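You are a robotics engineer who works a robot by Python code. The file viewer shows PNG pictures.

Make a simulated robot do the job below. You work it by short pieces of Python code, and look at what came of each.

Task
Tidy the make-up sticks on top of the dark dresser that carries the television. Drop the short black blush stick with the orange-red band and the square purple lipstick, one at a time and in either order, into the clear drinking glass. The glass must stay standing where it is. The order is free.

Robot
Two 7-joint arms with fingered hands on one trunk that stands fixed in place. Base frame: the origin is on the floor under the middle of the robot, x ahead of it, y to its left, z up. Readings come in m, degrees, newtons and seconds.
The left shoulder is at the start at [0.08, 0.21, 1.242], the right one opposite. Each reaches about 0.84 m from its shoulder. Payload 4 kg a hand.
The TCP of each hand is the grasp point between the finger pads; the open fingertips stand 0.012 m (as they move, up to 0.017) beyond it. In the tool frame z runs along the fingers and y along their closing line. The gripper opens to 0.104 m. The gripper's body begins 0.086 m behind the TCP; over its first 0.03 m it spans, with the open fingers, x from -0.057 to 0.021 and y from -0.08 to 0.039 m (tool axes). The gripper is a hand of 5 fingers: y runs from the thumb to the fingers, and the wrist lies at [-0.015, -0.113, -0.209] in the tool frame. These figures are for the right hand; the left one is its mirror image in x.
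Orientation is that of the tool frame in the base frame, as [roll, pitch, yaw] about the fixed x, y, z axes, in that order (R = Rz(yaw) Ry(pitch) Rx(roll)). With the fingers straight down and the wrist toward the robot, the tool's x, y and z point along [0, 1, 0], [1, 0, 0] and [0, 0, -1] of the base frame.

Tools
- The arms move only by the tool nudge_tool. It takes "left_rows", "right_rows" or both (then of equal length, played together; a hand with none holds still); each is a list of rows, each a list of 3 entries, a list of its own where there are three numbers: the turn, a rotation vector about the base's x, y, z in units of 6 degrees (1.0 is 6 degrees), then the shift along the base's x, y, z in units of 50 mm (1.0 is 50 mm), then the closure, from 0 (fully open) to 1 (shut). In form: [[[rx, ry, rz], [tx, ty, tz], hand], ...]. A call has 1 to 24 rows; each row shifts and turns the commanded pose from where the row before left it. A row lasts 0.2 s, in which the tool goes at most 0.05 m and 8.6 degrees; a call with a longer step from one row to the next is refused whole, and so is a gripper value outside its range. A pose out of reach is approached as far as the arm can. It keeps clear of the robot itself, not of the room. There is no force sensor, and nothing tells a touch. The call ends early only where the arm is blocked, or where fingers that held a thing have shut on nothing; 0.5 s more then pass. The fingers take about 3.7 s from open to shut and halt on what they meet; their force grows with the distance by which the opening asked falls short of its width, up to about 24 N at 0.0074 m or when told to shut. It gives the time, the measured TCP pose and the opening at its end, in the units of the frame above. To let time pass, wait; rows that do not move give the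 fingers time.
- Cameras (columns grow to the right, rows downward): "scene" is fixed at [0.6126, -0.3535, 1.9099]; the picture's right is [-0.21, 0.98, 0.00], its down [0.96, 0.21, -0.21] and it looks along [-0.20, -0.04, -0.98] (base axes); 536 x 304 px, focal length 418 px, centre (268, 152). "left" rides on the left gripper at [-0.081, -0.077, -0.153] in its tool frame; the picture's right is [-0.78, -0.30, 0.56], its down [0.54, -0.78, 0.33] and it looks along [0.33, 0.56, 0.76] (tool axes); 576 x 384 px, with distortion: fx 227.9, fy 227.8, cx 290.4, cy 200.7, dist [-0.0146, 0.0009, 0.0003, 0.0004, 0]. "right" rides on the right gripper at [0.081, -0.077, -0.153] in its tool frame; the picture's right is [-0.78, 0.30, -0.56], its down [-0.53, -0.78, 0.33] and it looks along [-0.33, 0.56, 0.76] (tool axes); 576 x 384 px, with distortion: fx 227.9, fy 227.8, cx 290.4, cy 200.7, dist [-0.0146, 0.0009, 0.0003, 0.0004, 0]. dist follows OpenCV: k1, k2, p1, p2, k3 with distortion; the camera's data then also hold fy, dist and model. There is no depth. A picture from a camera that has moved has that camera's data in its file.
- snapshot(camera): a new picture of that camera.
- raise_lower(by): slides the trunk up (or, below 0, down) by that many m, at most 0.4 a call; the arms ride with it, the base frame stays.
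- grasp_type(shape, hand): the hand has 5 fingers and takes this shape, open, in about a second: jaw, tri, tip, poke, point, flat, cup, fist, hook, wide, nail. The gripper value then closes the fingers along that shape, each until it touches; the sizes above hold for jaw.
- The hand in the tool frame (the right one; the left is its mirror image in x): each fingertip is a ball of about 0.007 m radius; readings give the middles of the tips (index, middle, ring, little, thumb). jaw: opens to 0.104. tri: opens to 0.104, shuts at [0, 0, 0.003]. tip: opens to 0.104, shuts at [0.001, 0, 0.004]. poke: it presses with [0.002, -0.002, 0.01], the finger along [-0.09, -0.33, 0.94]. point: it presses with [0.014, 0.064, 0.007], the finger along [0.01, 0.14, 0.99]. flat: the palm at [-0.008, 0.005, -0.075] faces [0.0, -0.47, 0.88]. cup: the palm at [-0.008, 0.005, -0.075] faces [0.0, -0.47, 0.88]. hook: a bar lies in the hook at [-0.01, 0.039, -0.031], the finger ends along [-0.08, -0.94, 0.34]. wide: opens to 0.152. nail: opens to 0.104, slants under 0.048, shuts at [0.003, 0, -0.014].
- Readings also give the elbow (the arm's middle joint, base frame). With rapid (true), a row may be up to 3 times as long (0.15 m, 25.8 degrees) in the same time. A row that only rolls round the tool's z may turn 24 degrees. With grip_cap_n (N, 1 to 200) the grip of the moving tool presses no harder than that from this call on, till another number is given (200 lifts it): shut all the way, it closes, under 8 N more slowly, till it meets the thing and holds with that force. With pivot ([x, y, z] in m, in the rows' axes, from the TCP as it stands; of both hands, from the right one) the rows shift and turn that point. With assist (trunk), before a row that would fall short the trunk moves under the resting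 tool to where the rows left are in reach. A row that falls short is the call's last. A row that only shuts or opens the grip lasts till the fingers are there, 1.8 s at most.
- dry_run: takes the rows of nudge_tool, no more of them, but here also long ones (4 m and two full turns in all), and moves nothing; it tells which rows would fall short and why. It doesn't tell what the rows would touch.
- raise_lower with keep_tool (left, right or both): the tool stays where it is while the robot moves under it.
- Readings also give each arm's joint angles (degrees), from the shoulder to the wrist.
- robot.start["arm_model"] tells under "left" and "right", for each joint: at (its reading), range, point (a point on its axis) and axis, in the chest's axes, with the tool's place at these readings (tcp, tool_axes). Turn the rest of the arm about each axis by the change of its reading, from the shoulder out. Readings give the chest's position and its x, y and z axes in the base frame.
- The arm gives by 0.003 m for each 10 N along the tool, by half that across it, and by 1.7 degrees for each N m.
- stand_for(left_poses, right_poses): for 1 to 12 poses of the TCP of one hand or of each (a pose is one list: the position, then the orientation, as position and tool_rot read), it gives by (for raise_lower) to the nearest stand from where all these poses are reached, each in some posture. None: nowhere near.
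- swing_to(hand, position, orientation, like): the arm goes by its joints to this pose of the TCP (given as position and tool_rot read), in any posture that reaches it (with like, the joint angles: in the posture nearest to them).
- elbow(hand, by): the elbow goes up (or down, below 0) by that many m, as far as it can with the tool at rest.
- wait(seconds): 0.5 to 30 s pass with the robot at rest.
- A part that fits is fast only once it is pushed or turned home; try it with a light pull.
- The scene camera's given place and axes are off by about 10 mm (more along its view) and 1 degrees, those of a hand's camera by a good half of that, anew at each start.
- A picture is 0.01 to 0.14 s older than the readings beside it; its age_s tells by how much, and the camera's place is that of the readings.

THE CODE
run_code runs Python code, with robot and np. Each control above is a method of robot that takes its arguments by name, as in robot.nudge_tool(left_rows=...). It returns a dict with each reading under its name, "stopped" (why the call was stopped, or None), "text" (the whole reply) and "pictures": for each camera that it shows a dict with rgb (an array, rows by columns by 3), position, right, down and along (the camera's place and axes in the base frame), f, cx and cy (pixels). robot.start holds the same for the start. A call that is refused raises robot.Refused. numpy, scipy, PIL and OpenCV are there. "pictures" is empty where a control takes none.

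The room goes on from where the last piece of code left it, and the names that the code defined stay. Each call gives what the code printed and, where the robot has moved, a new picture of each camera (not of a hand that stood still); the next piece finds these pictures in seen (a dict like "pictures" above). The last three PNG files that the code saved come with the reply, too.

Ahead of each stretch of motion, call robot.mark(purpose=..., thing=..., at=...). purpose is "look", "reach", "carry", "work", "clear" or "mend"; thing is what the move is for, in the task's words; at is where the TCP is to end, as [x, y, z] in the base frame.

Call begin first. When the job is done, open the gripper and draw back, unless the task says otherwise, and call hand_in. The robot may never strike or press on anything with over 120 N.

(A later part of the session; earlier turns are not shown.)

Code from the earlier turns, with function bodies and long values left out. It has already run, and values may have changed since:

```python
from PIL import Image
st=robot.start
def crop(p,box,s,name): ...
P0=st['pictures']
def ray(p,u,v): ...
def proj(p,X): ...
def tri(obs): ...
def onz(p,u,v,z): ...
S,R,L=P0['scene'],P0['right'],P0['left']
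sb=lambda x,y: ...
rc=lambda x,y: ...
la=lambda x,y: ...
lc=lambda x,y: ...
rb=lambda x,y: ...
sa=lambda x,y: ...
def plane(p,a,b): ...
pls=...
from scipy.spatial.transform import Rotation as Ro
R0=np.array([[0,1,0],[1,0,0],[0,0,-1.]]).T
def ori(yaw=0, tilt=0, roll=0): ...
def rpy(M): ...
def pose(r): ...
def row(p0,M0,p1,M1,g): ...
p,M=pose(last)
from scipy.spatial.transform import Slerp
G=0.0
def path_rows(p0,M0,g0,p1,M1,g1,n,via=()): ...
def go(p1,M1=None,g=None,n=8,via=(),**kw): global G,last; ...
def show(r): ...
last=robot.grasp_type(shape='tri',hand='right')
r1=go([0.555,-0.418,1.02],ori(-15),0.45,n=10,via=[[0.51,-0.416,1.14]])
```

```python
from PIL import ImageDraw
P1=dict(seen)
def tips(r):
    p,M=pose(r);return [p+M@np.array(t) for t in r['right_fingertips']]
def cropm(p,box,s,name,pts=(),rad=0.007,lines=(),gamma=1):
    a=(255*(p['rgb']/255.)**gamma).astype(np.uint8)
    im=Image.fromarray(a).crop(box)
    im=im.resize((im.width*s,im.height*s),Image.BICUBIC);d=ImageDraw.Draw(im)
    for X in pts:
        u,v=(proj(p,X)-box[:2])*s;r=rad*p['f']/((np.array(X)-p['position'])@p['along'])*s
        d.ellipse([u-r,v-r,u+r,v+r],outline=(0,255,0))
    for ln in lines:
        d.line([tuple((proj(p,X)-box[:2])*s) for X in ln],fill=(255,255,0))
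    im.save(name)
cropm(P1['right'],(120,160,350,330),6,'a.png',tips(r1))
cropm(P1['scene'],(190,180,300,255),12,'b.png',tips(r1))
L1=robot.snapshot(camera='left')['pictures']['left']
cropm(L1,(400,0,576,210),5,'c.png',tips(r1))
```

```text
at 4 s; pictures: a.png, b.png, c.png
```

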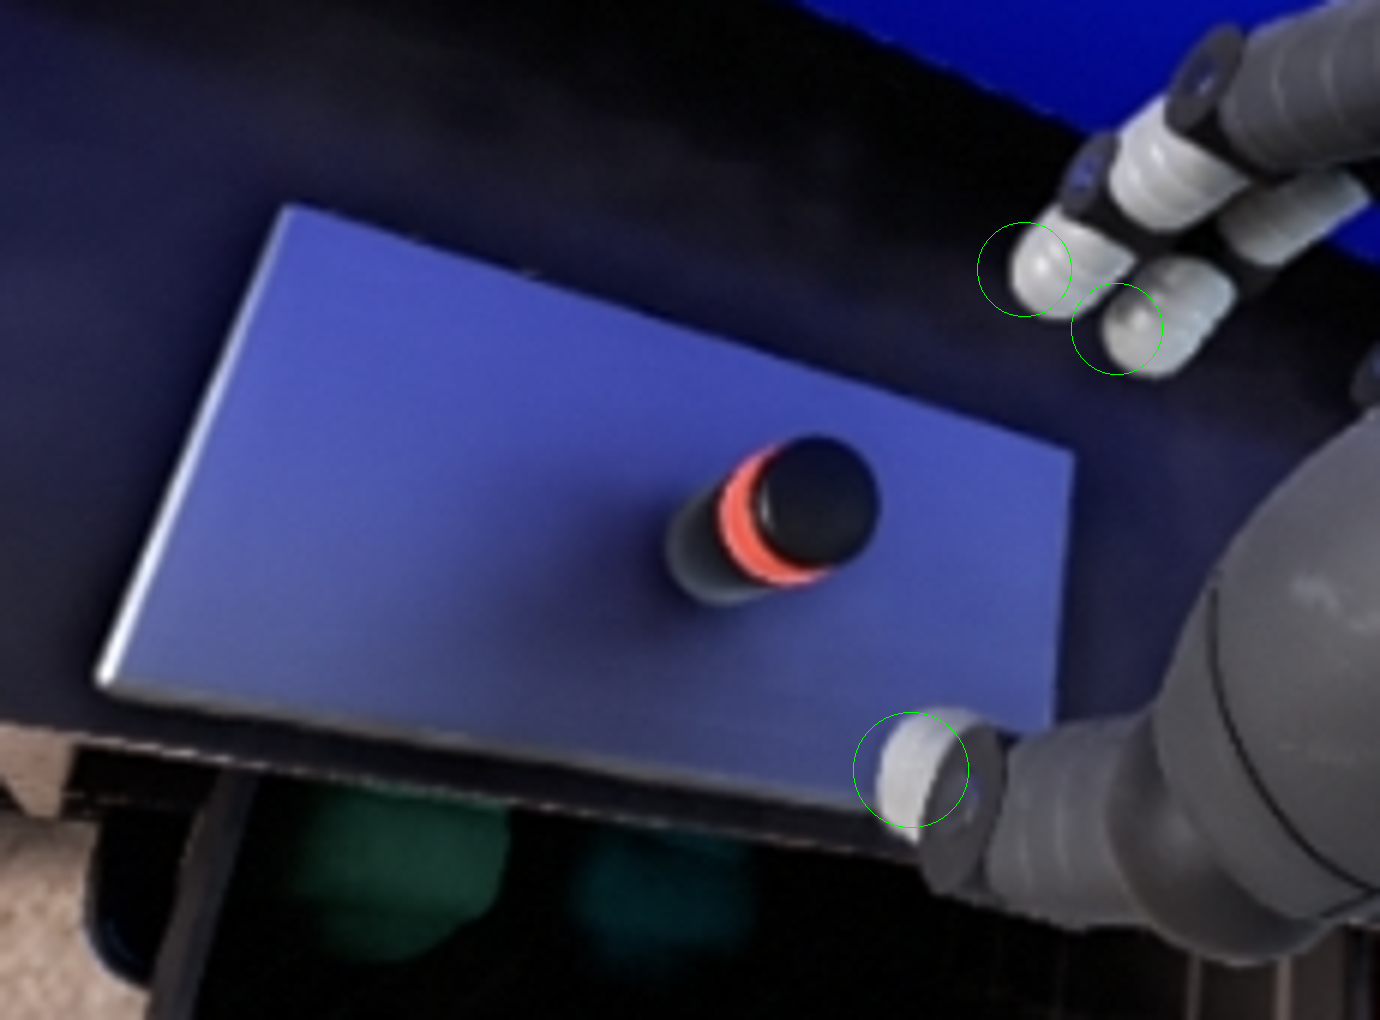

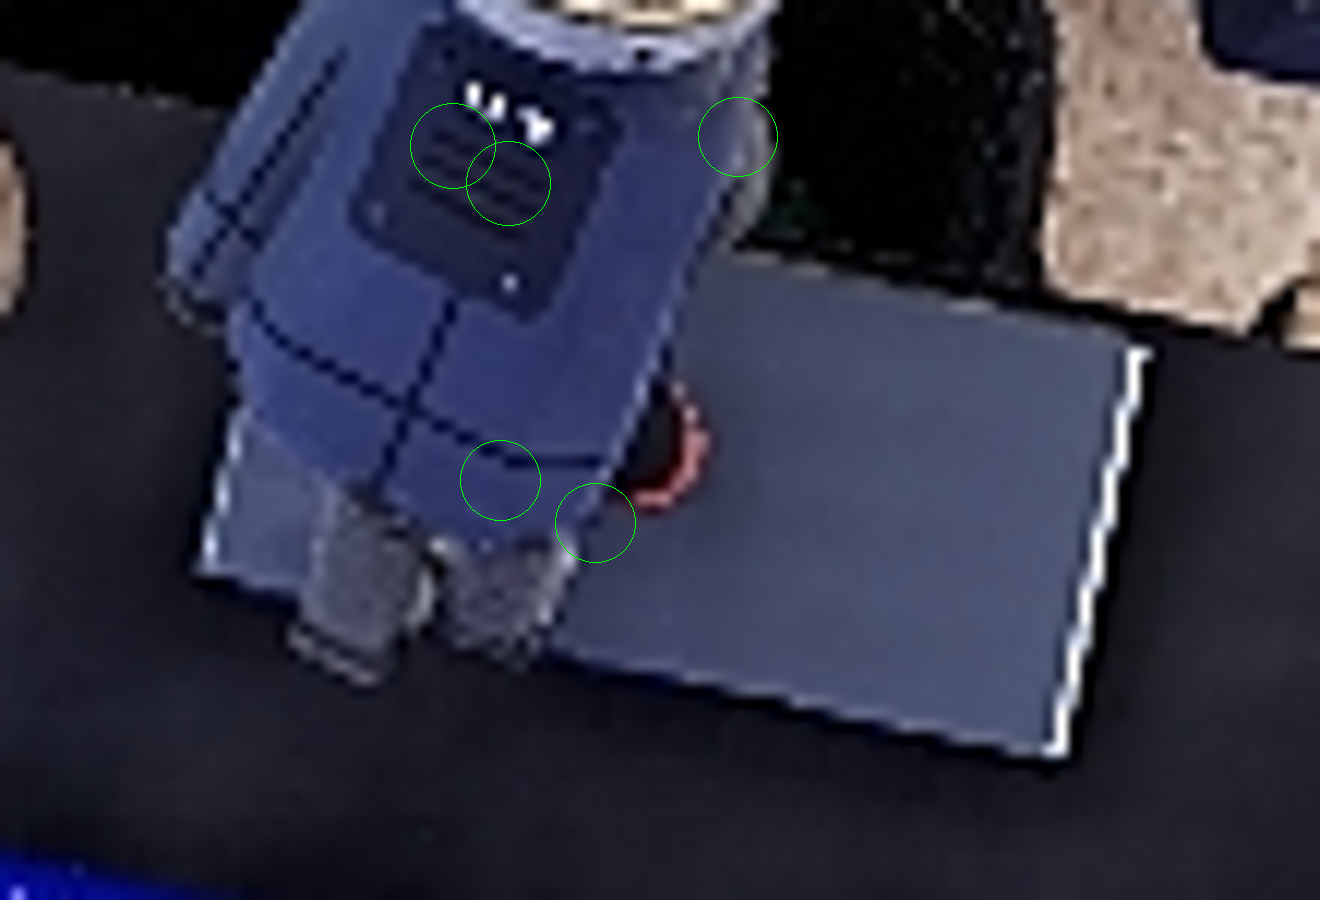

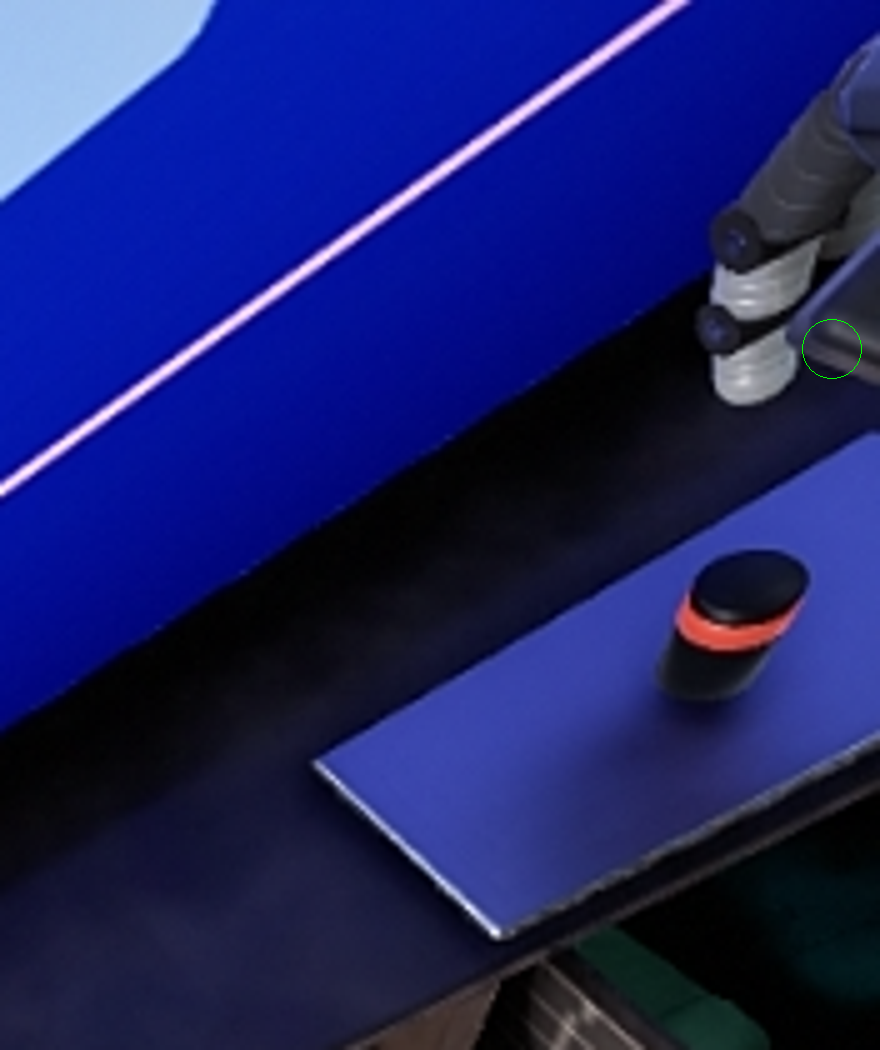

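```python
from scipy.optimize import least_squares
R1=P1['right'];S1=P1['scene']
for p,n in [(S,'s'),(S1,'s'),(R,'r'),(R1,'r'),(L,'l'),(L1,'l')]: p['cam']=n
def corr(p,c):
    A=np.array([p['right'],p['down'],p['along']]).T
    B=A@Ro.from_rotvec(c[3:]).as_matrix()
    q=dict(p);q['position']=p['position']+A@c[:3];q['right'],q['down'],q['along']=B.T
    return q
r1a=lambda x,y:(R1,120+x/6,160+y/6)
l1=lambda x,y:(L1,400+x/5,y/5)
OBS=dict(pn=[sb(1298,410),rc(138,372),la(475,1020),r1a(103,682)],pf=[sb(1250,653),rc(283,181),la(180,742),r1a(288,205)],
 pf2=[sb(748,543),rc(710,474),r1a(1076,455),la(1072,212)],pn2=[sb(803,300),rc(625,672)],
 bl=[sb(997,466),rc(527,378),la(877,457),r1a(820,500)],
 orange=[sa(1213,794),rb(520,360),lc(523,510)],foot=[sa(1100,770),rb(850,662),lc(825,380)],
 lip=[sb(198,420),rc(1170,660)],rim=[(S,115+745/14,170+355/14),rc(1017,662)],gb=[(S,115+870/14,170+420/14),rc(850,715)])
T=tips(r1)
KN=[(T[0],r1a(1056,272),1.0),(T[1],r1a(1148,332),1.0),(T[4],r1a(938,772),2.0),(T[0],l1(750,374),1.5)]
def BA():
    global C,X
    names=list(OBS)
    def un(v): return dict(s=v[:6],r=v[6:12],l=v[12:18]),{n:v[18+3*i:21+3*i] for i,n in enumerate(names)}
    def res(v):
        C,X=un(v);o=[]
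        o+=list(C['s']/np.array([.008,.008,.015,.012,.012,.012]))
        for k in 'rl': o+=list(C[k]/np.array([.004,.004,.007,.007,.007,.007]))
        for n in names:
            for p,u,w in OBS[n]: o+=list((proj(corr(p,C[p['cam']]),X[n])-[u,w])/0.7)
        for Y,(p,u,w),s in KN: o+=list((proj(corr(p,C[p['cam']]),Y)-[u,w])/s)
        zs=np.array([X[n][2] for n in ['pn','pf','pf2','pn2']]);o+=list((zs-zs.mean())/0.001)
        return np.array(o)
    v0=np.r_[np.zeros(18),np.concatenate([tri(OBS[n])[0] for n in names])]
    s=least_squares(res,v0,x_scale=0.01,loss='soft_l1')
    C,X=un(s.x);sd=un(np.sqrt(np.diag(np.linalg.inv(s.jac.T@s.jac))))[1]
    print('cost',s.cost,{k:(c[:3].round(4),np.degrees(c[3:]).round(2)) for k,c in C.items()})
    for n in names: print(n,X[n].round(4),sd[n].round(4),[round(float(np.linalg.norm(proj(cc(p),X[n])-[u,w])),1) for p,u,w in OBS[n]])
    print([(proj(cc(p),Y)-[u,w]).round(1) for Y,(p,u,w),s in KN])
def cc(p): return corr(p,C[p['cam']])
BA()
print('blush base',onz(cc(R1),*r1a(722,548)[1:],X['pn'][2]))
pls=[plane(cc(S),(0,628/3),(1240/3,911/3)),plane(cc(R),(530/7,70/7),(180+860/7,130+345/7)),plane(cc(L),(260+250/8,170+378/8),(440+745/8,60)),plane(cc(R1),(0,48),r1a(1090,135)[1:])]
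for y in (-0.1,-0.4,-0.7):
    A=np.array([[n[0],n[2]] for n,c in pls]);b=np.array([c-n[1]*y for n,c in pls])
    print(y,np.linalg.lstsq(A,b,rcond=None)[:2])
```

```text
cost 8.151619799723848 {'s': (array([ 0.0028, -0.001 ,  0.0107]), array([0.23, 0.44, 0.05])), 'r': (array([-0.0023,  0.0007,  0.0006]), array([ 0.3 , -0.58, -0.01])), 'l': (array([ 0.003 ,  0.0005, -0.0102]), array([0.02, 0.37, 0.04]))}
pn [ 0.5233 -0.3208  0.9225] [0.0014 0.0018 0.0037] [0.1, 0.3, 0.1, 0.1]
pf [ 0.6044 -0.3212  0.9227] [0.0018 0.0018 0.0038] [0.3, 1.0, 0.1, 0.2]
pf2 [ 0.6039 -0.4899  0.9227] [0.0017 0.0025 0.0037] [0.4, 0.2, 0.4, 0.1]
pn2 [ 0.5228 -0.4901  0.9226] [0.002  0.0025 0.0038] [0.1, 0.1]
bl [ 0.5644 -0.4109  0.9668] [0.0016 0.0022 0.004 ] [0.4, 0.4, 0.3, 0.3]
orange [ 0.5906 -0.0423  0.9543] [0.0032 0.0037 0.0061] [0.1, 0.1, 0.1]
foot [ 0.5915 -0.1191  0.9257] [0.0029 0.0029 0.0061] [0.2, 0.2, 0.4]
lip [ 0.6054 -0.655   0.9823] [0.0033 0.0045 0.0068] [1.0, 1.2]
rim [ 0.5556 -0.5765  1.001 ] [0.0024 0.003  0.0048] [0.5, 0.5]
gb [ 0.557  -0.5736  0.9175] [0.0024 0.0032 0.0058] [0.2, 0.2]
[array([-0.3,  0. ]), array([-0.3, -0.1]), array([0.9, 0.4]), array([ 0.8, -0.1])]
blush base [ 0.564  -0.4113  0.9225]
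-0.1 (array([0.66678669, 0.95428764]), array([6.08400346e-07]))
-0.4 (array([0.66551044, 0.95373034]), array([5.31179962e-07]))
-0.7 (array([0.6642342 , 0.95317304]), array([5.98715198e-07]))
at 4 s; pictures: none, as the robot has not moved
```

```python
robot.mark(purpose='reach',thing='short black blush stick',at=[0.564,-0.411,0.954])
r2=go([0.564,-0.411,0.954],ori(-15),0.55,n=6,via=[[0.564,-0.411,1.0]])
R2=robot.snapshot(camera='right')['pictures']['right'];R2['cam']='r'
L2=robot.snapshot(camera='left')['pictures']['left'];L2['cam']='l'
def circ(c,r): return [np.array(c)+r*np.array([np.cos(a),np.sin(a),0]) for a in np.linspace(0,2*np.pi,40)]
cropm(cc(R2),(100,150,400,350),5,'a.png',tips(r2),lines=[circ(X['bl'],0.011),[X[k] for k in ['pn','pf','pf2','pn2','pn']]])
cropm(cc(L2),(440,40,576,200),6,'b.png',tips(r2),lines=[circ(X['bl'],0.011)])
```

```text
{'stopped': None, 'clock': 5.7, 'right_position': [0.5631, -0.4102, 0.9521], 'right_tool_rot': [179.9, 0.2, 74.8], 'right_width': 0.0463, 'right_fingertips': [[0.009, 0.0316, 0.0043], [-0.0093, 0.0314, 0.0047], [-0.0251, -0.0073, -0.0551], [-0.0376, -0.0075, -0.0603], [0.0003, -0.0313, 0.0034]], 'right_joint angles': [67.2, 60.4, -72.5, 84.6, 42.3, -68.4, 25.6], 'right_elbow': [0.1634, -0.4549, 1.0895]}
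at 6 s; pictures: scene, right, a.png, b.png
```

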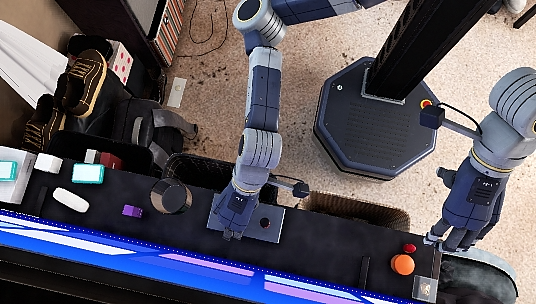

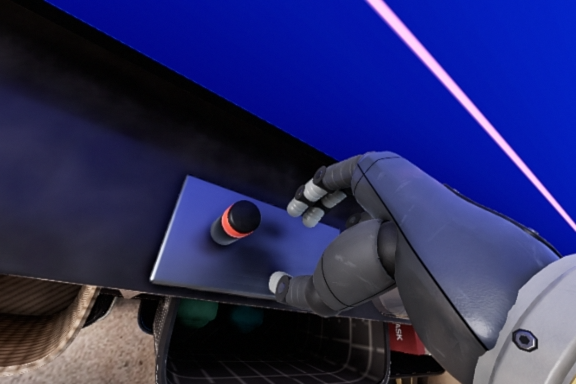

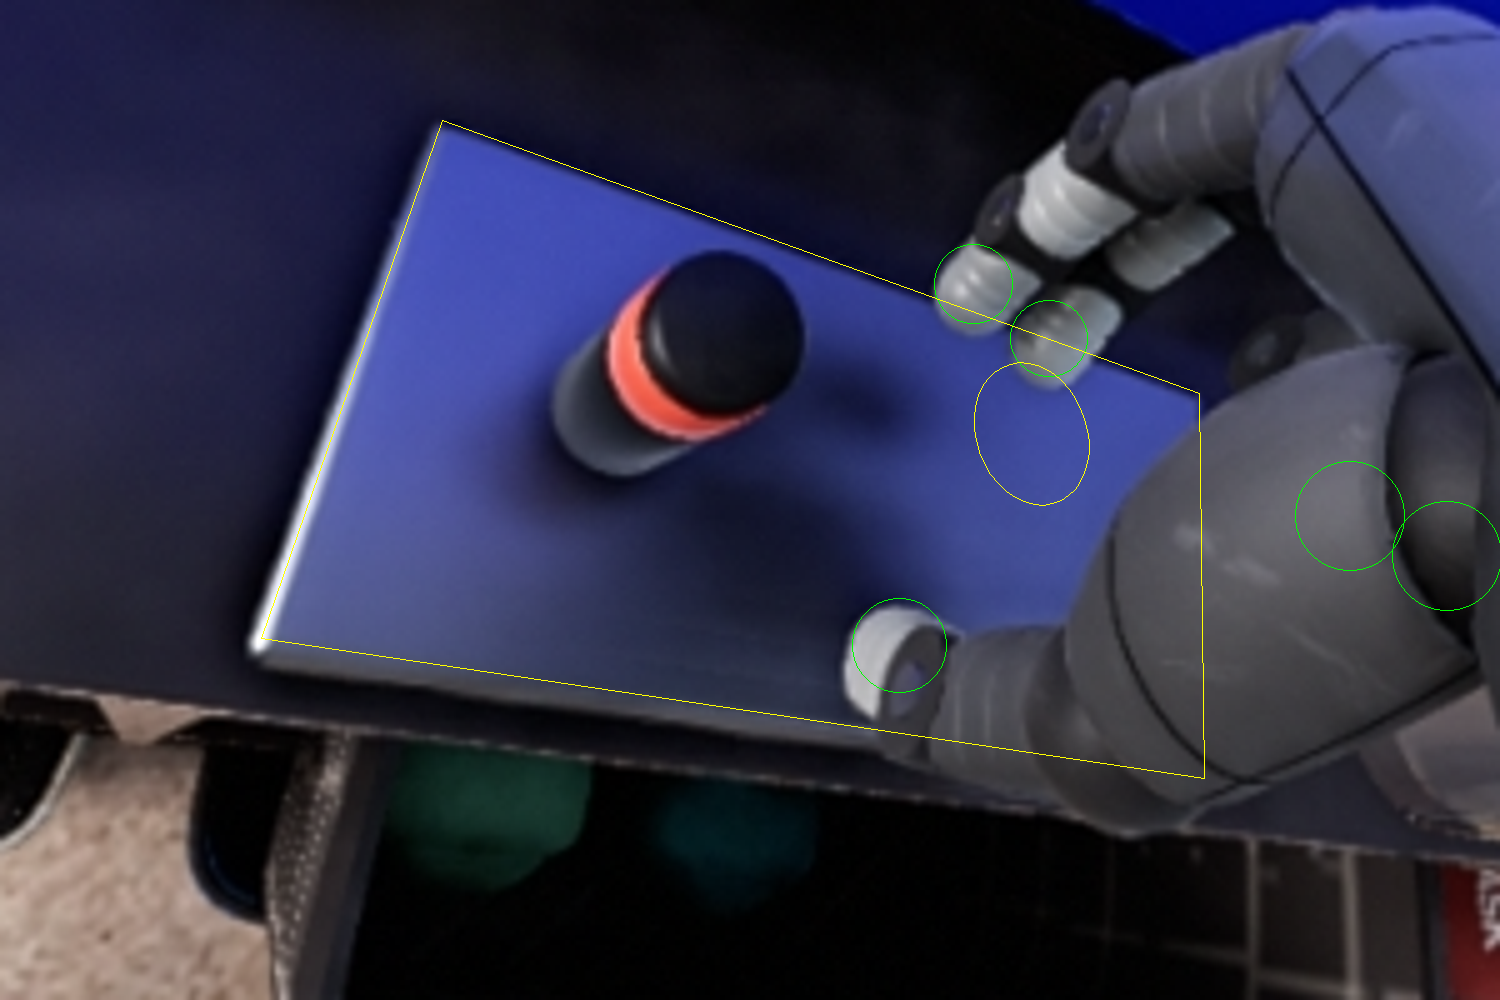

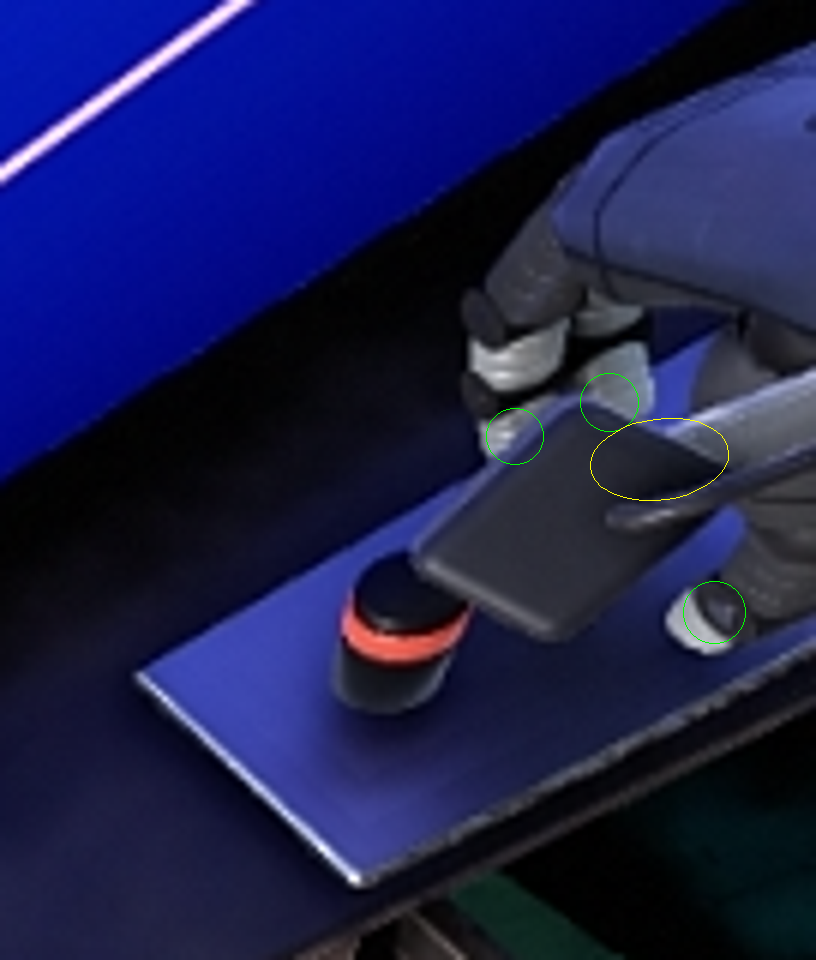

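```python
def snap(c):
    p=robot.snapshot(camera=c)['pictures'][c];p['cam']=c[0];return p
S2=snap('scene');R2b=snap('right')
r2a=lambda x,y:(R2,100+x/5,150+y/5)
l2=lambda x,y:(L2,440+x/6,40+y/6)
OBS['pn'].append(r2a(257,648));OBS['pf'].append(r2a(440,127))
OBS['bl2']=[r2a(727,332),l2(417,590)]
BA()
print('base',onz(cc(R2),*r2a(620,406)[1:],X['pn'][2]),'top',onz(cc(R2),*r2a(727,332)[1:],X['bl'][2]))
cropm(cc(R2b),(100,150,400,350),4,'a.png',tips(r2),lines=[circ(X['bl2'],0.011),[X[k] for k in ['pn','pf','pf2','pn2','pn']]])
cropm(cc(S2),(100,150,320,270),6,'b.png',[X['lip']],lines=[circ(X['bl2'],0.013),circ(X['rim'],0.04),[X[k] for k in ['pn','pf','pf2','pn2','pn']]])
```

```text
cost 9.7746320327625 {'s': (array([ 0.0026, -0.0008,  0.0095]), array([0.27, 0.44, 0.05])), 'r': (array([-0.0018, -0.    ,  0.0007]), array([ 0.1 , -0.71, -0.08])), 'l': (array([ 0.0028,  0.001 , -0.0104]), array([-0.06,  0.41,  0.03]))}
pn [ 0.5225 -0.3208  0.9209] [0.0014 0.0017 0.0034] [0.3, 0.2, 0.3, 0.8, 0.7]
pf [ 0.6042 -0.3213  0.921 ] [0.0017 0.0017 0.0034] [0.3, 0.9, 0.1, 0.6, 0.3]
pf2 [ 0.6038 -0.4906  0.9211] [0.0017 0.0024 0.0034] [0.5, 0.1, 0.4, 0.1]
pn2 [ 0.5223 -0.4906  0.921 ] [0.002  0.0024 0.0035] [0.2, 0.2]
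bl [ 0.5644 -0.4114  0.9654] [0.0016 0.0021 0.0037] [0.3, 0.5, 0.4, 0.4]
orange [ 0.5906 -0.0414  0.9522] [0.0032 0.0036 0.006 ] [0.1, 0.1, 0.1]
foot [ 0.5913 -0.1185  0.9235] [0.0029 0.0028 0.0059] [0.3, 0.2, 0.4]
lip [ 0.6053 -0.6562  0.9802] [0.0034 0.0044 0.0066] [1.0, 1.3]
rim [ 0.5554 -0.5773  0.9994] [0.0024 0.0029 0.0045] [0.4, 0.4]
gb [ 0.5567 -0.5745  0.9153] [0.0024 0.003  0.0054] [0.2, 0.2]
bl2 [ 0.5655 -0.3599  0.9669] [0.0042 0.0041 0.0099] [0.0, 0.0]
[array([-0.4,  0. ]), array([-0.3, -0.1]), array([0.6, 0.5]), array([ 0.7, -0.5])]
base [ 0.5664 -0.3605  0.9209] top [ 0.5661 -0.3604  0.9654]
at 6 s; pictures: a.png, b.png
```

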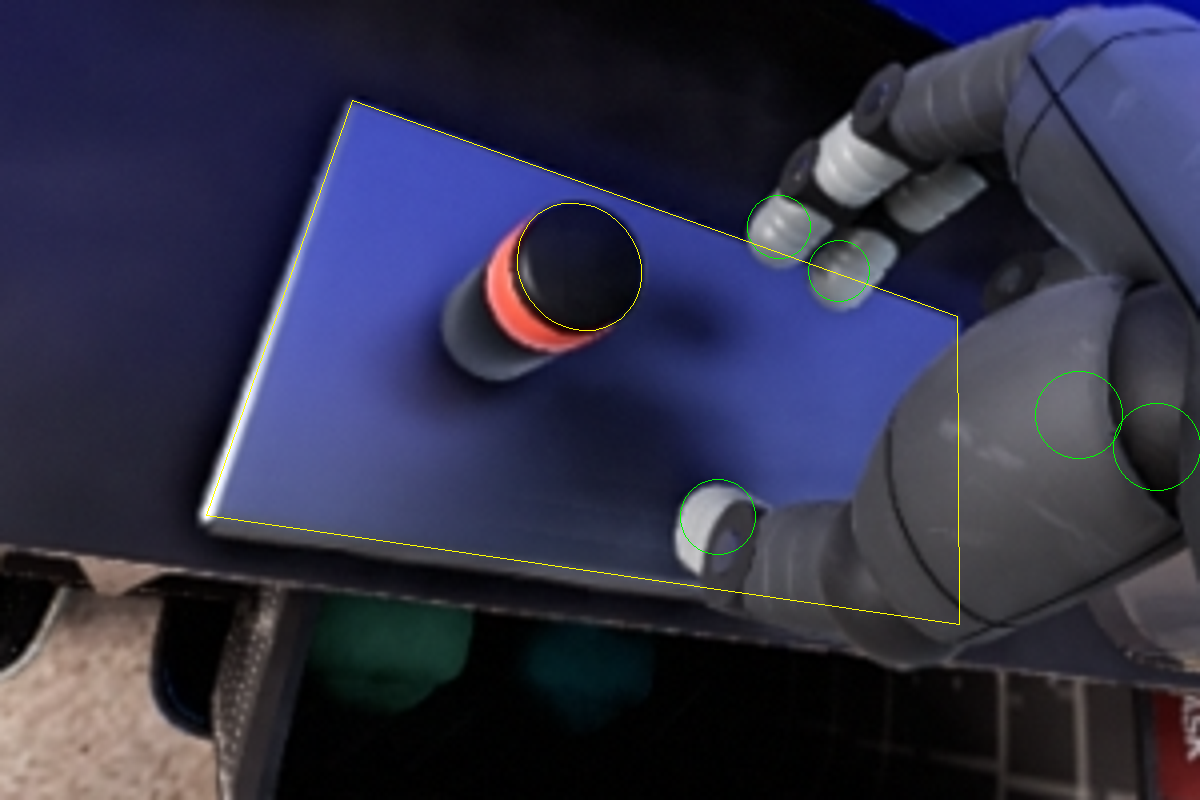

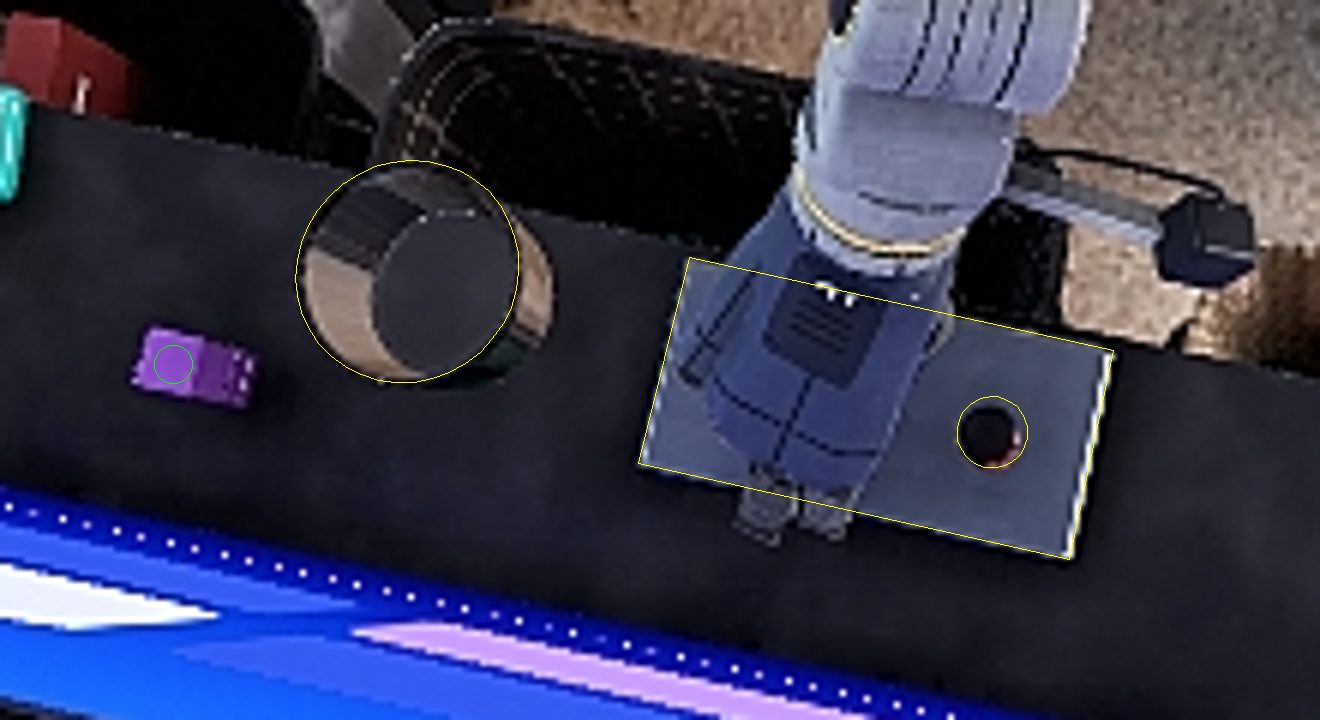

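```python
robot.mark(purpose='reach',thing='short black blush stick',at=[0.566,-0.3605,0.954])
r3=go([0.566,-0.3605,0.954],ori(-15),0.55,n=5,via=[[0.560,-0.385,0.954]])
R3=snap('right')
cropm(cc(R3),(150,150,400,350),5,'a.png',tips(r3),lines=[circ([0.566,-0.3605,0.9655],0.011),[X[k] for k in ['pn','pf','pf2','pn2','pn']]])
```

```text
{'stopped': None, 'clock': 6.9, 'right_position': [0.568, -0.3592, 0.9556], 'right_tool_rot': [179.9, 0.2, 74.8], 'right_width': 0.046, 'right_fingertips': [[0.009, 0.0316, 0.0043], [-0.0093, 0.0314, 0.0047], [-0.0251, -0.0073, -0.0551], [-0.0376, -0.0075, -0.0603], [0.0003, -0.0313, 0.0034]], 'right_joint angles': [62.8, 59.9, -74.0, 88.9, 38.1, -72.0, 34.1], 'right_elbow': [0.1783, -0.4483, 1.0882]}
at 7 s; pictures: scene, right, a.png
```

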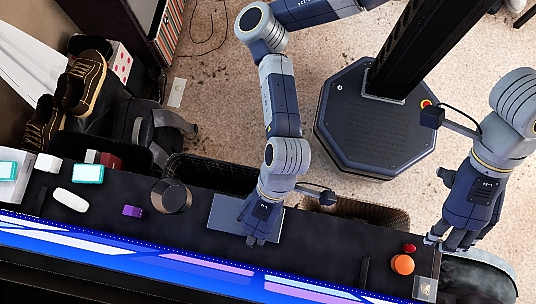

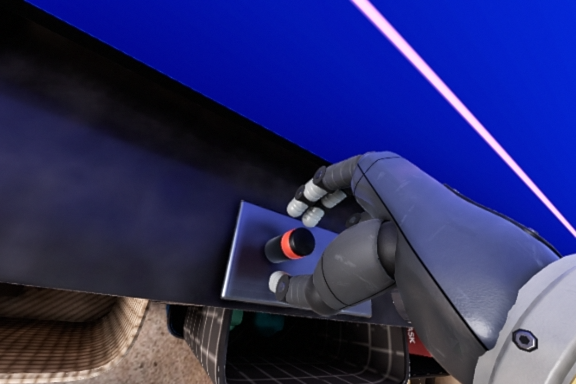

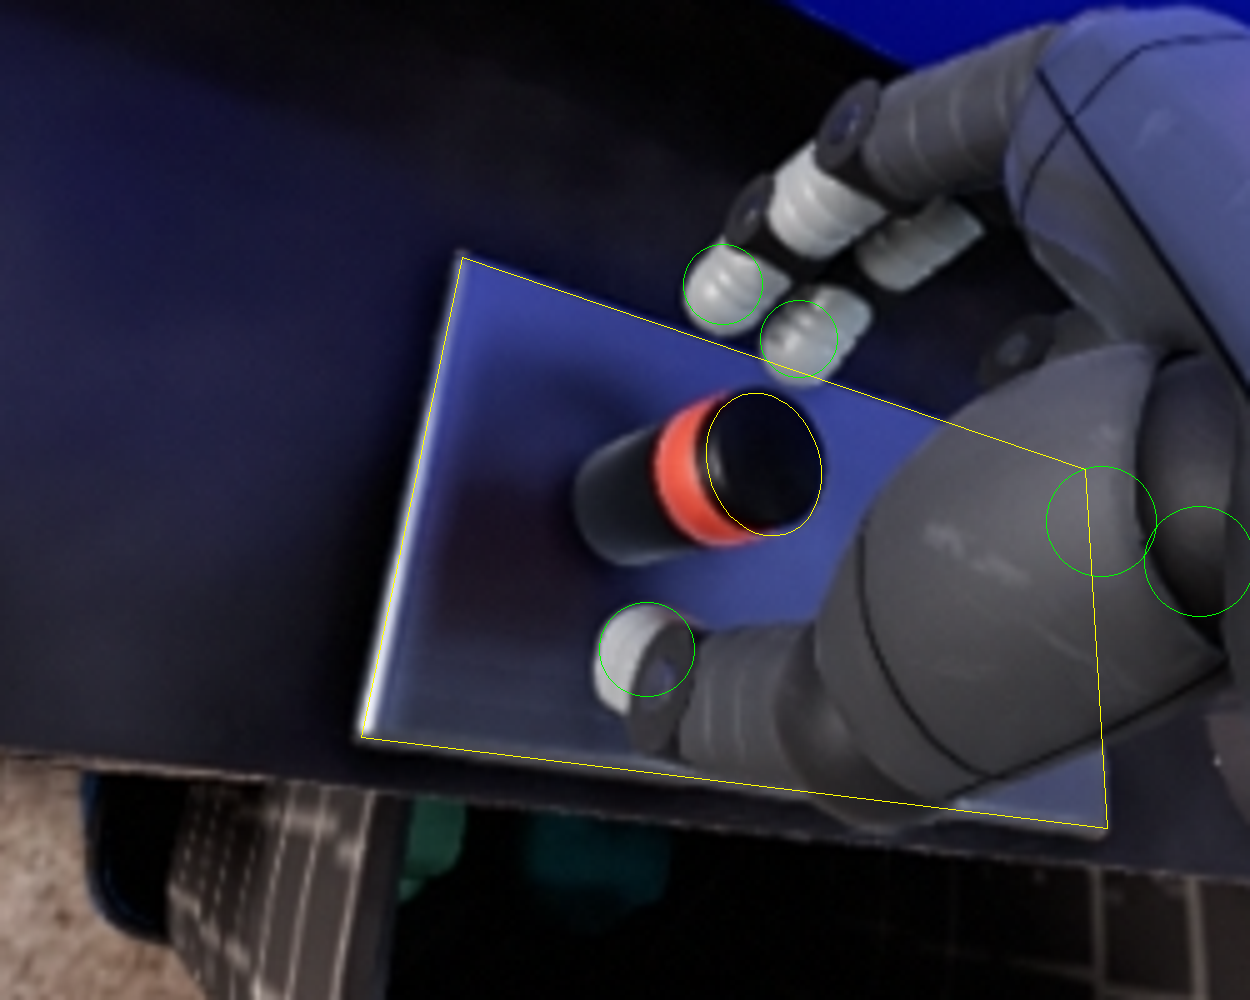

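```python
last=robot.nudge_tool(right_rows=[[[0,0,0],[-0.025,-0.03,-0.01],0.62],[[0,0,0],[0,0,0],1.0]],grip_cap_n=10);G=1.0;show(last);r4=last
R4=snap('right')
cropm(cc(R4),(150,150,400,350),5,'a.png',tips(r4),lines=[circ([0.566,-0.3605,0.9655],0.011)])
```

```text
{'stopped': None, 'clock': 9.2, 'right_position': [0.566, -0.3609, 0.9563], 'right_tool_rot': [179.9, 0.2, 74.8], 'right_width': 0.0112, 'right_fingertips': [[0.0098, 0.0138, 0.0052], [-0.0077, 0.0141, 0.0034], [-0.0252, -0.0071, -0.0593], [-0.036, -0.0078, -0.0663], [-0.0008, -0.0157, 0.0026]], 'right_joint angles': [63.2, 59.9, -73.9, 89.0, 38.2, -72.0, 33.8], 'right_elbow': [0.1786, -0.4474, 1.0834]}
at 9 s; pictures: scene, right, a.png
```

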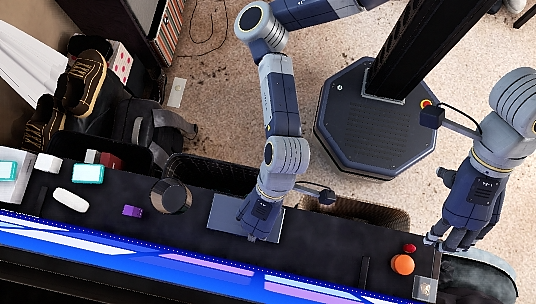

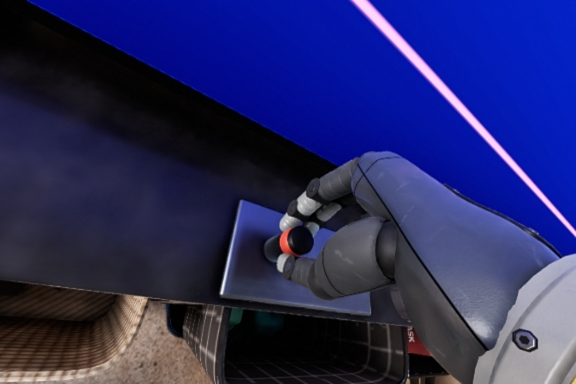

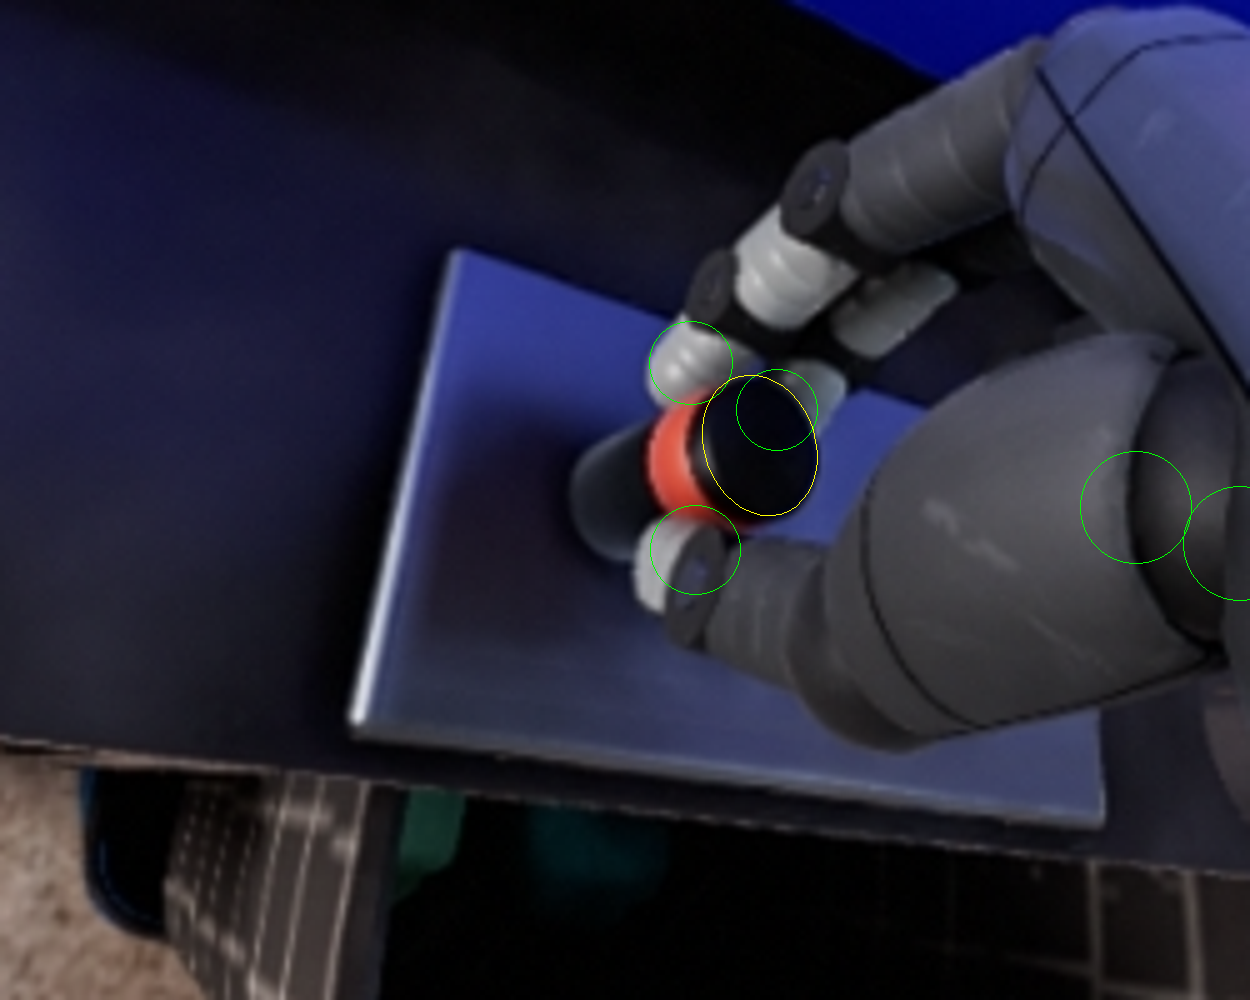

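```python
robot.mark(purpose='carry',thing='short black blush stick',at=[0.556,-0.576,1.06])
r5=go([0.556,-0.576,1.06],ori(-15),1.0,n=13,via=[[0.566,-0.361,1.06],[0.56,-0.47,1.085]])
R5=snap('right');S5=snap('scene')
GC=np.array([0.5558,-0.5762,0.9994])
cropm(cc(R5),(150,150,400,350),5,'a.png',tips(r5)+[X['lip']],lines=[circ(GC,0.04),circ([GC[0],GC[1],0.914],0.038)])
cropm(cc(R5),(150,150,400,350),6,'b.png',gamma=0.6)
```

```text
{'stopped': None, 'clock': 12.4, 'right_position': [0.5567, -0.5771, 1.0569], 'right_tool_rot': [-179.8, -0.1, 75.3], 'right_width': 0.0131, 'right_fingertips': [[0.009, 0.0137, 0.004], [-0.0093, 0.0133, 0.0031], [-0.0244, -0.0034, -0.0665], [-0.0378, -0.0045, -0.0708], [-0.0007, -0.016, 0.0032]], 'right_joint angles': [68.6, 76.5, -57.1, 58.7, 62.6, -72.4, -4.3], 'right_elbow': [0.1692, -0.4865, 1.1584]}
at 12 s; pictures: scene, right, a.png, b.png
```

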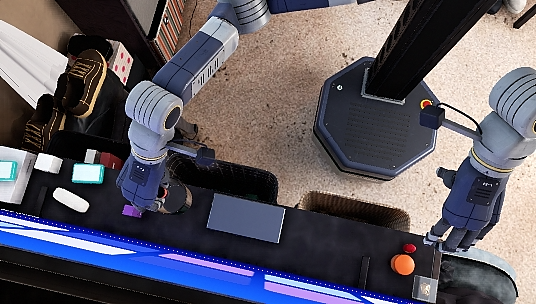

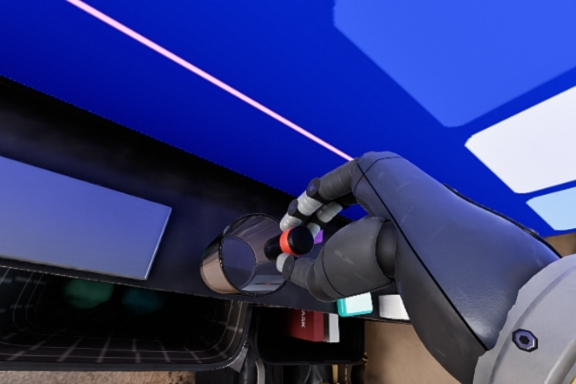

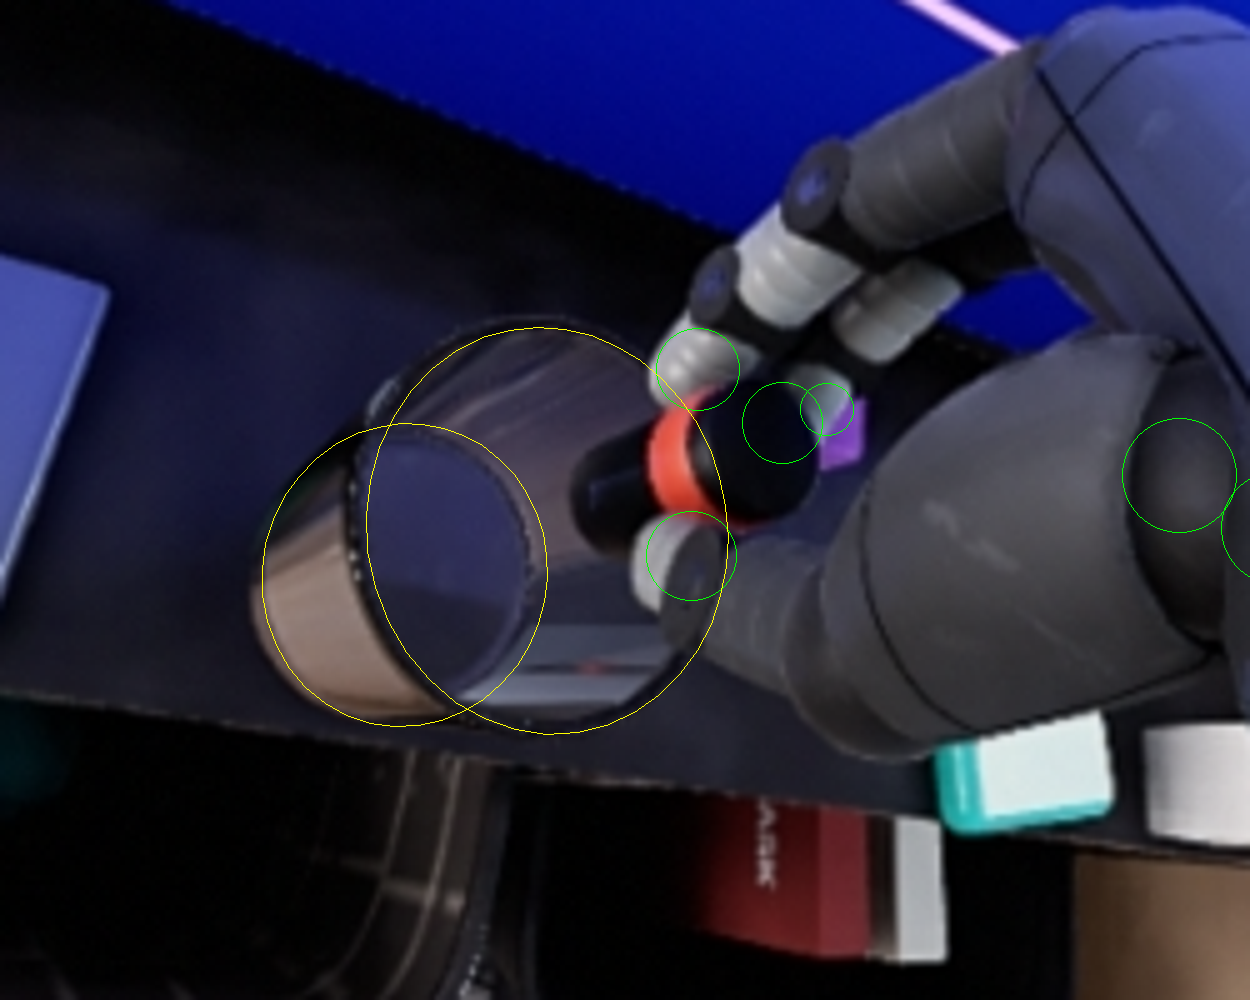

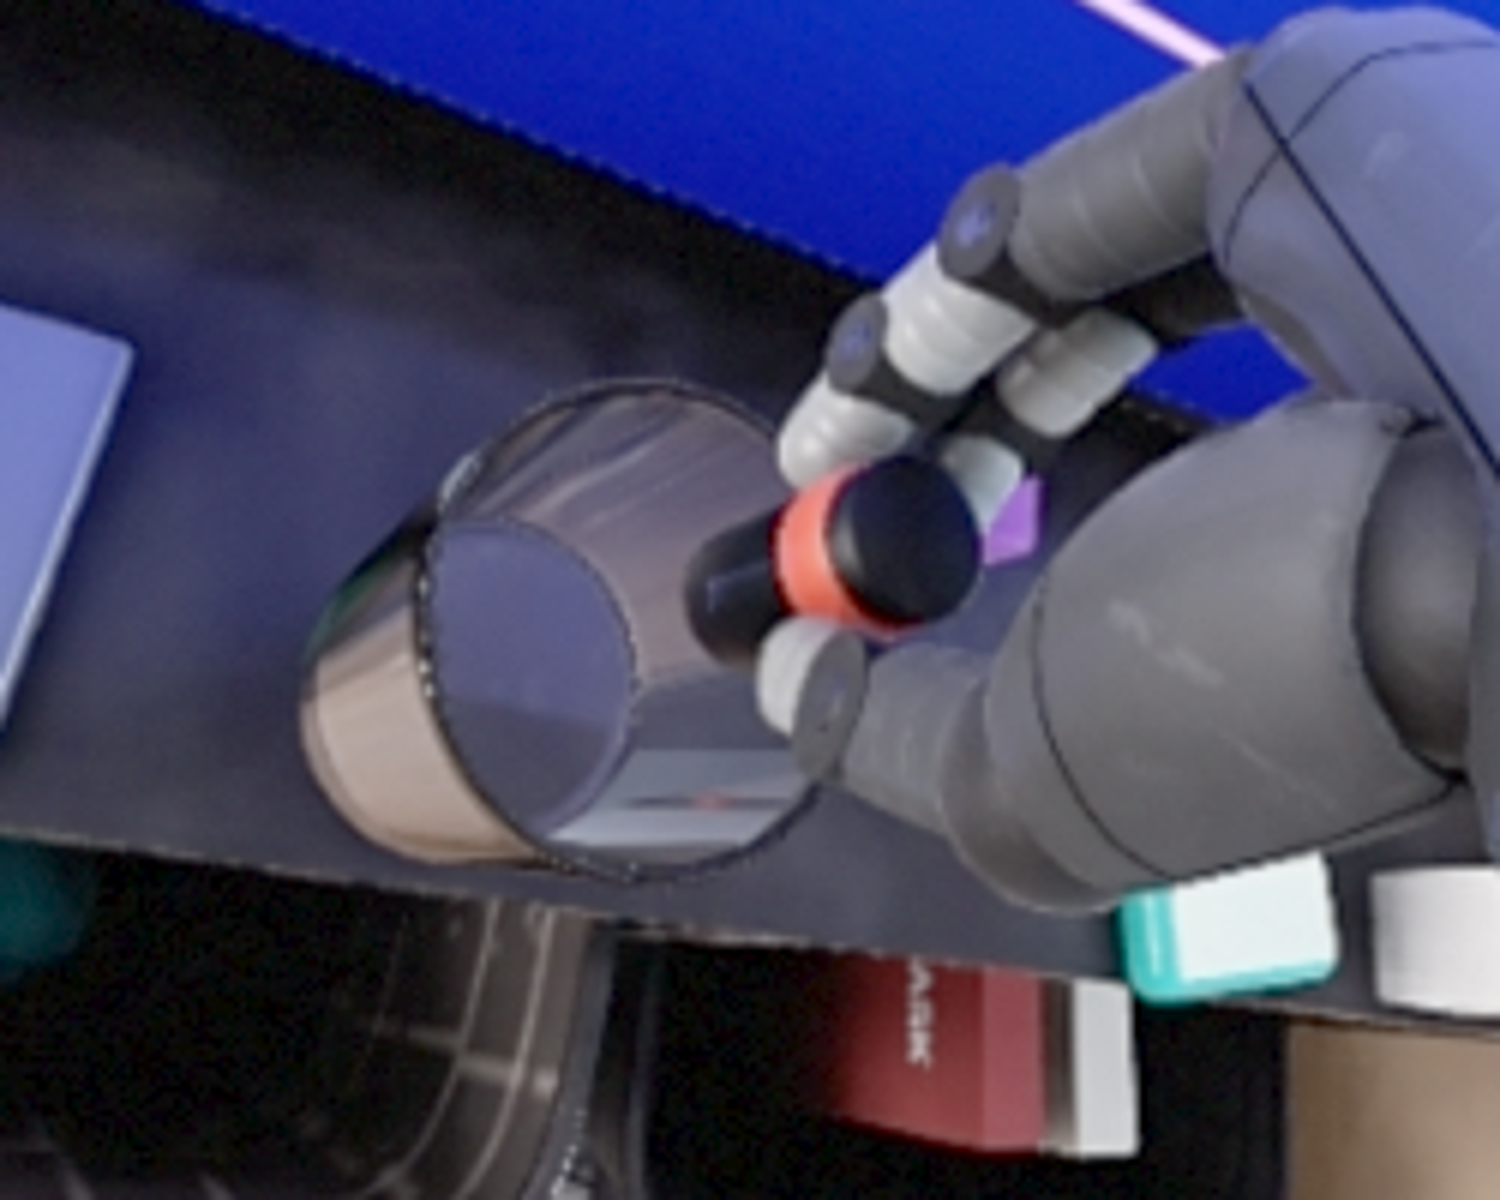

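```python
r5b=lambda x,y:(R5,150+x/6,150+y/6)
s14=lambda x,y:(S,115+x/14,170+y/14)
OBS['pf2'].append(r5b(133,347))
OBS['lipA']=[s14(138,485),r5b(1035,551)]
OBS['lipB']=[s14(100,618),r5b(1041,478)]
BA()
rimpts=[r5b(*q) for q in [(620,385),(520,420),(450,490),(422,580),(430,690),(480,790),(560,858),(660,878),(750,848),(730,408)]]+[s14(*q) for q in [(490,350),(560,200),(760,110),(900,165),(1000,340),(960,490),(760,610),(580,550)]]+[rc(*q) for q in [(920,620),(950,725),(1000,772),(1112,660),(1085,590)]]
def rr(v): return [np.linalg.norm((lambda o,d:(o+d*(v[2]-o[2])/d[2]))(*ray(cc(p),u,w))[:2]-v[:2])-v[3] for p,u,w in rimpts]
s=least_squares(rr,[0.556,-0.576,1.0,0.04]);print(s.x,np.round(s.fun,4));GC=s.x[:3]
```

```text
cost 13.526598901739614 {'s': (array([ 0.003 , -0.0014,  0.0134]), array([0.25, 0.48, 0.17])), 'r': (array([-0.0019,  0.0004,  0.0012]), array([ 0.21, -0.69, -0.03])), 'l': (array([ 0.0046,  0.0001, -0.0103]), array([-0.08,  0.3 ,  0.03]))}
pn [ 0.5224 -0.3209  0.9238] [0.0015 0.0018 0.0033] [0.1, 0.5, 0.2, 1.1, 0.5]
pf [ 0.603  -0.3213  0.9239] [0.0018 0.0018 0.0034] [0.4, 0.9, 0.2, 0.9, 0.5]
pf2 [ 0.6024 -0.4879  0.9247] [0.0016 0.0022 0.0033] [0.2, 0.6, 0.6, 0.2, 1.2]
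pn2 [ 0.5214 -0.4892  0.9241] [0.002  0.0023 0.0034] [0.1, 0.1]
bl [ 0.5638 -0.4106  0.9675] [0.0017 0.0021 0.0037] [0.4, 0.4, 0.4, 0.6]
orange [ 0.5899 -0.0429  0.9545] [0.0029 0.0034 0.0055] [0.2, 0.1, 0.3]
foot [ 0.5906 -0.1197  0.926 ] [0.0027 0.0027 0.0055] [0.2, 0.2, 0.3]
lip [ 0.6035 -0.6536  0.983 ] [0.0032 0.0044 0.0067] [1.0, 1.4]
rim [ 0.554  -0.5752  1.002 ] [0.0023 0.0028 0.0045] [0.4, 0.4]
gb [ 0.5554 -0.5724  0.9188] [0.0023 0.0029 0.0053] [0.2, 0.2]
bl2 [ 0.5642 -0.3589  0.9701] [0.0042 0.004  0.0099] [0.1, 0.2]
lipA [ 0.593  -0.6649  0.985 ] [0.0021 0.0039 0.005 ] [0.3, 0.1]
lipB [ 0.6118 -0.6676  0.9823] [0.0025 0.0041 0.0054] [1.0, 0.4]
[array([-0.3,  0. ]), array([-0.3, -0.1]), array([0.7, 0.7]), array([ 0.4, -0.3])]
[ 0.55500922 -0.57197745  1.00625594  0.03902074] [ 0.0001  0.0009  0.002   0.0017  0.0013  0.0009  0.0008  0.     -0.0011
 -0.0006  0.001   0.0002 -0.0008 -0.0026 -0.0015 -0.0011 -0.001  -0.001
 -0.002   0.0003  0.0015  0.0008  0.0002]
at 12 s; pictures: none, as the robot has not moved
```

```python
robot.mark(purpose='carry',thing='short black blush stick',at=[0.557,-0.571,1.008])
r6=go([0.5575,-0.571,1.007],ori(-15),1.0,n=5,via=[[0.5575,-0.571,1.04]])
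R6=snap('right')
cropm(cc(R6),(150,150,400,350),5,'a.png',tips(r6),lines=[circ(GC,0.039)],gamma=0.7)
```

```text
{'stopped': None, 'clock': 13.7, 'right_position': [0.5576, -0.5683, 1.0077], 'right_tool_rot': [-179.5, -0.1, 74.7], 'right_width': 0.0131, 'right_fingertips': [[0.009, 0.0137, 0.004], [-0.0093, 0.0133, 0.0031], [-0.0244, -0.0034, -0.0665], [-0.0378, -0.0045, -0.0708], [-0.0007, -0.016, 0.0032]], 'right_joint angles': [69.1, 70.4, -58.9, 60.6, 58.7, -68.2, -3.4], 'right_elbow': [0.1659, -0.4756, 1.1344]}
at 14 s; pictures: scene, right, a.png
```

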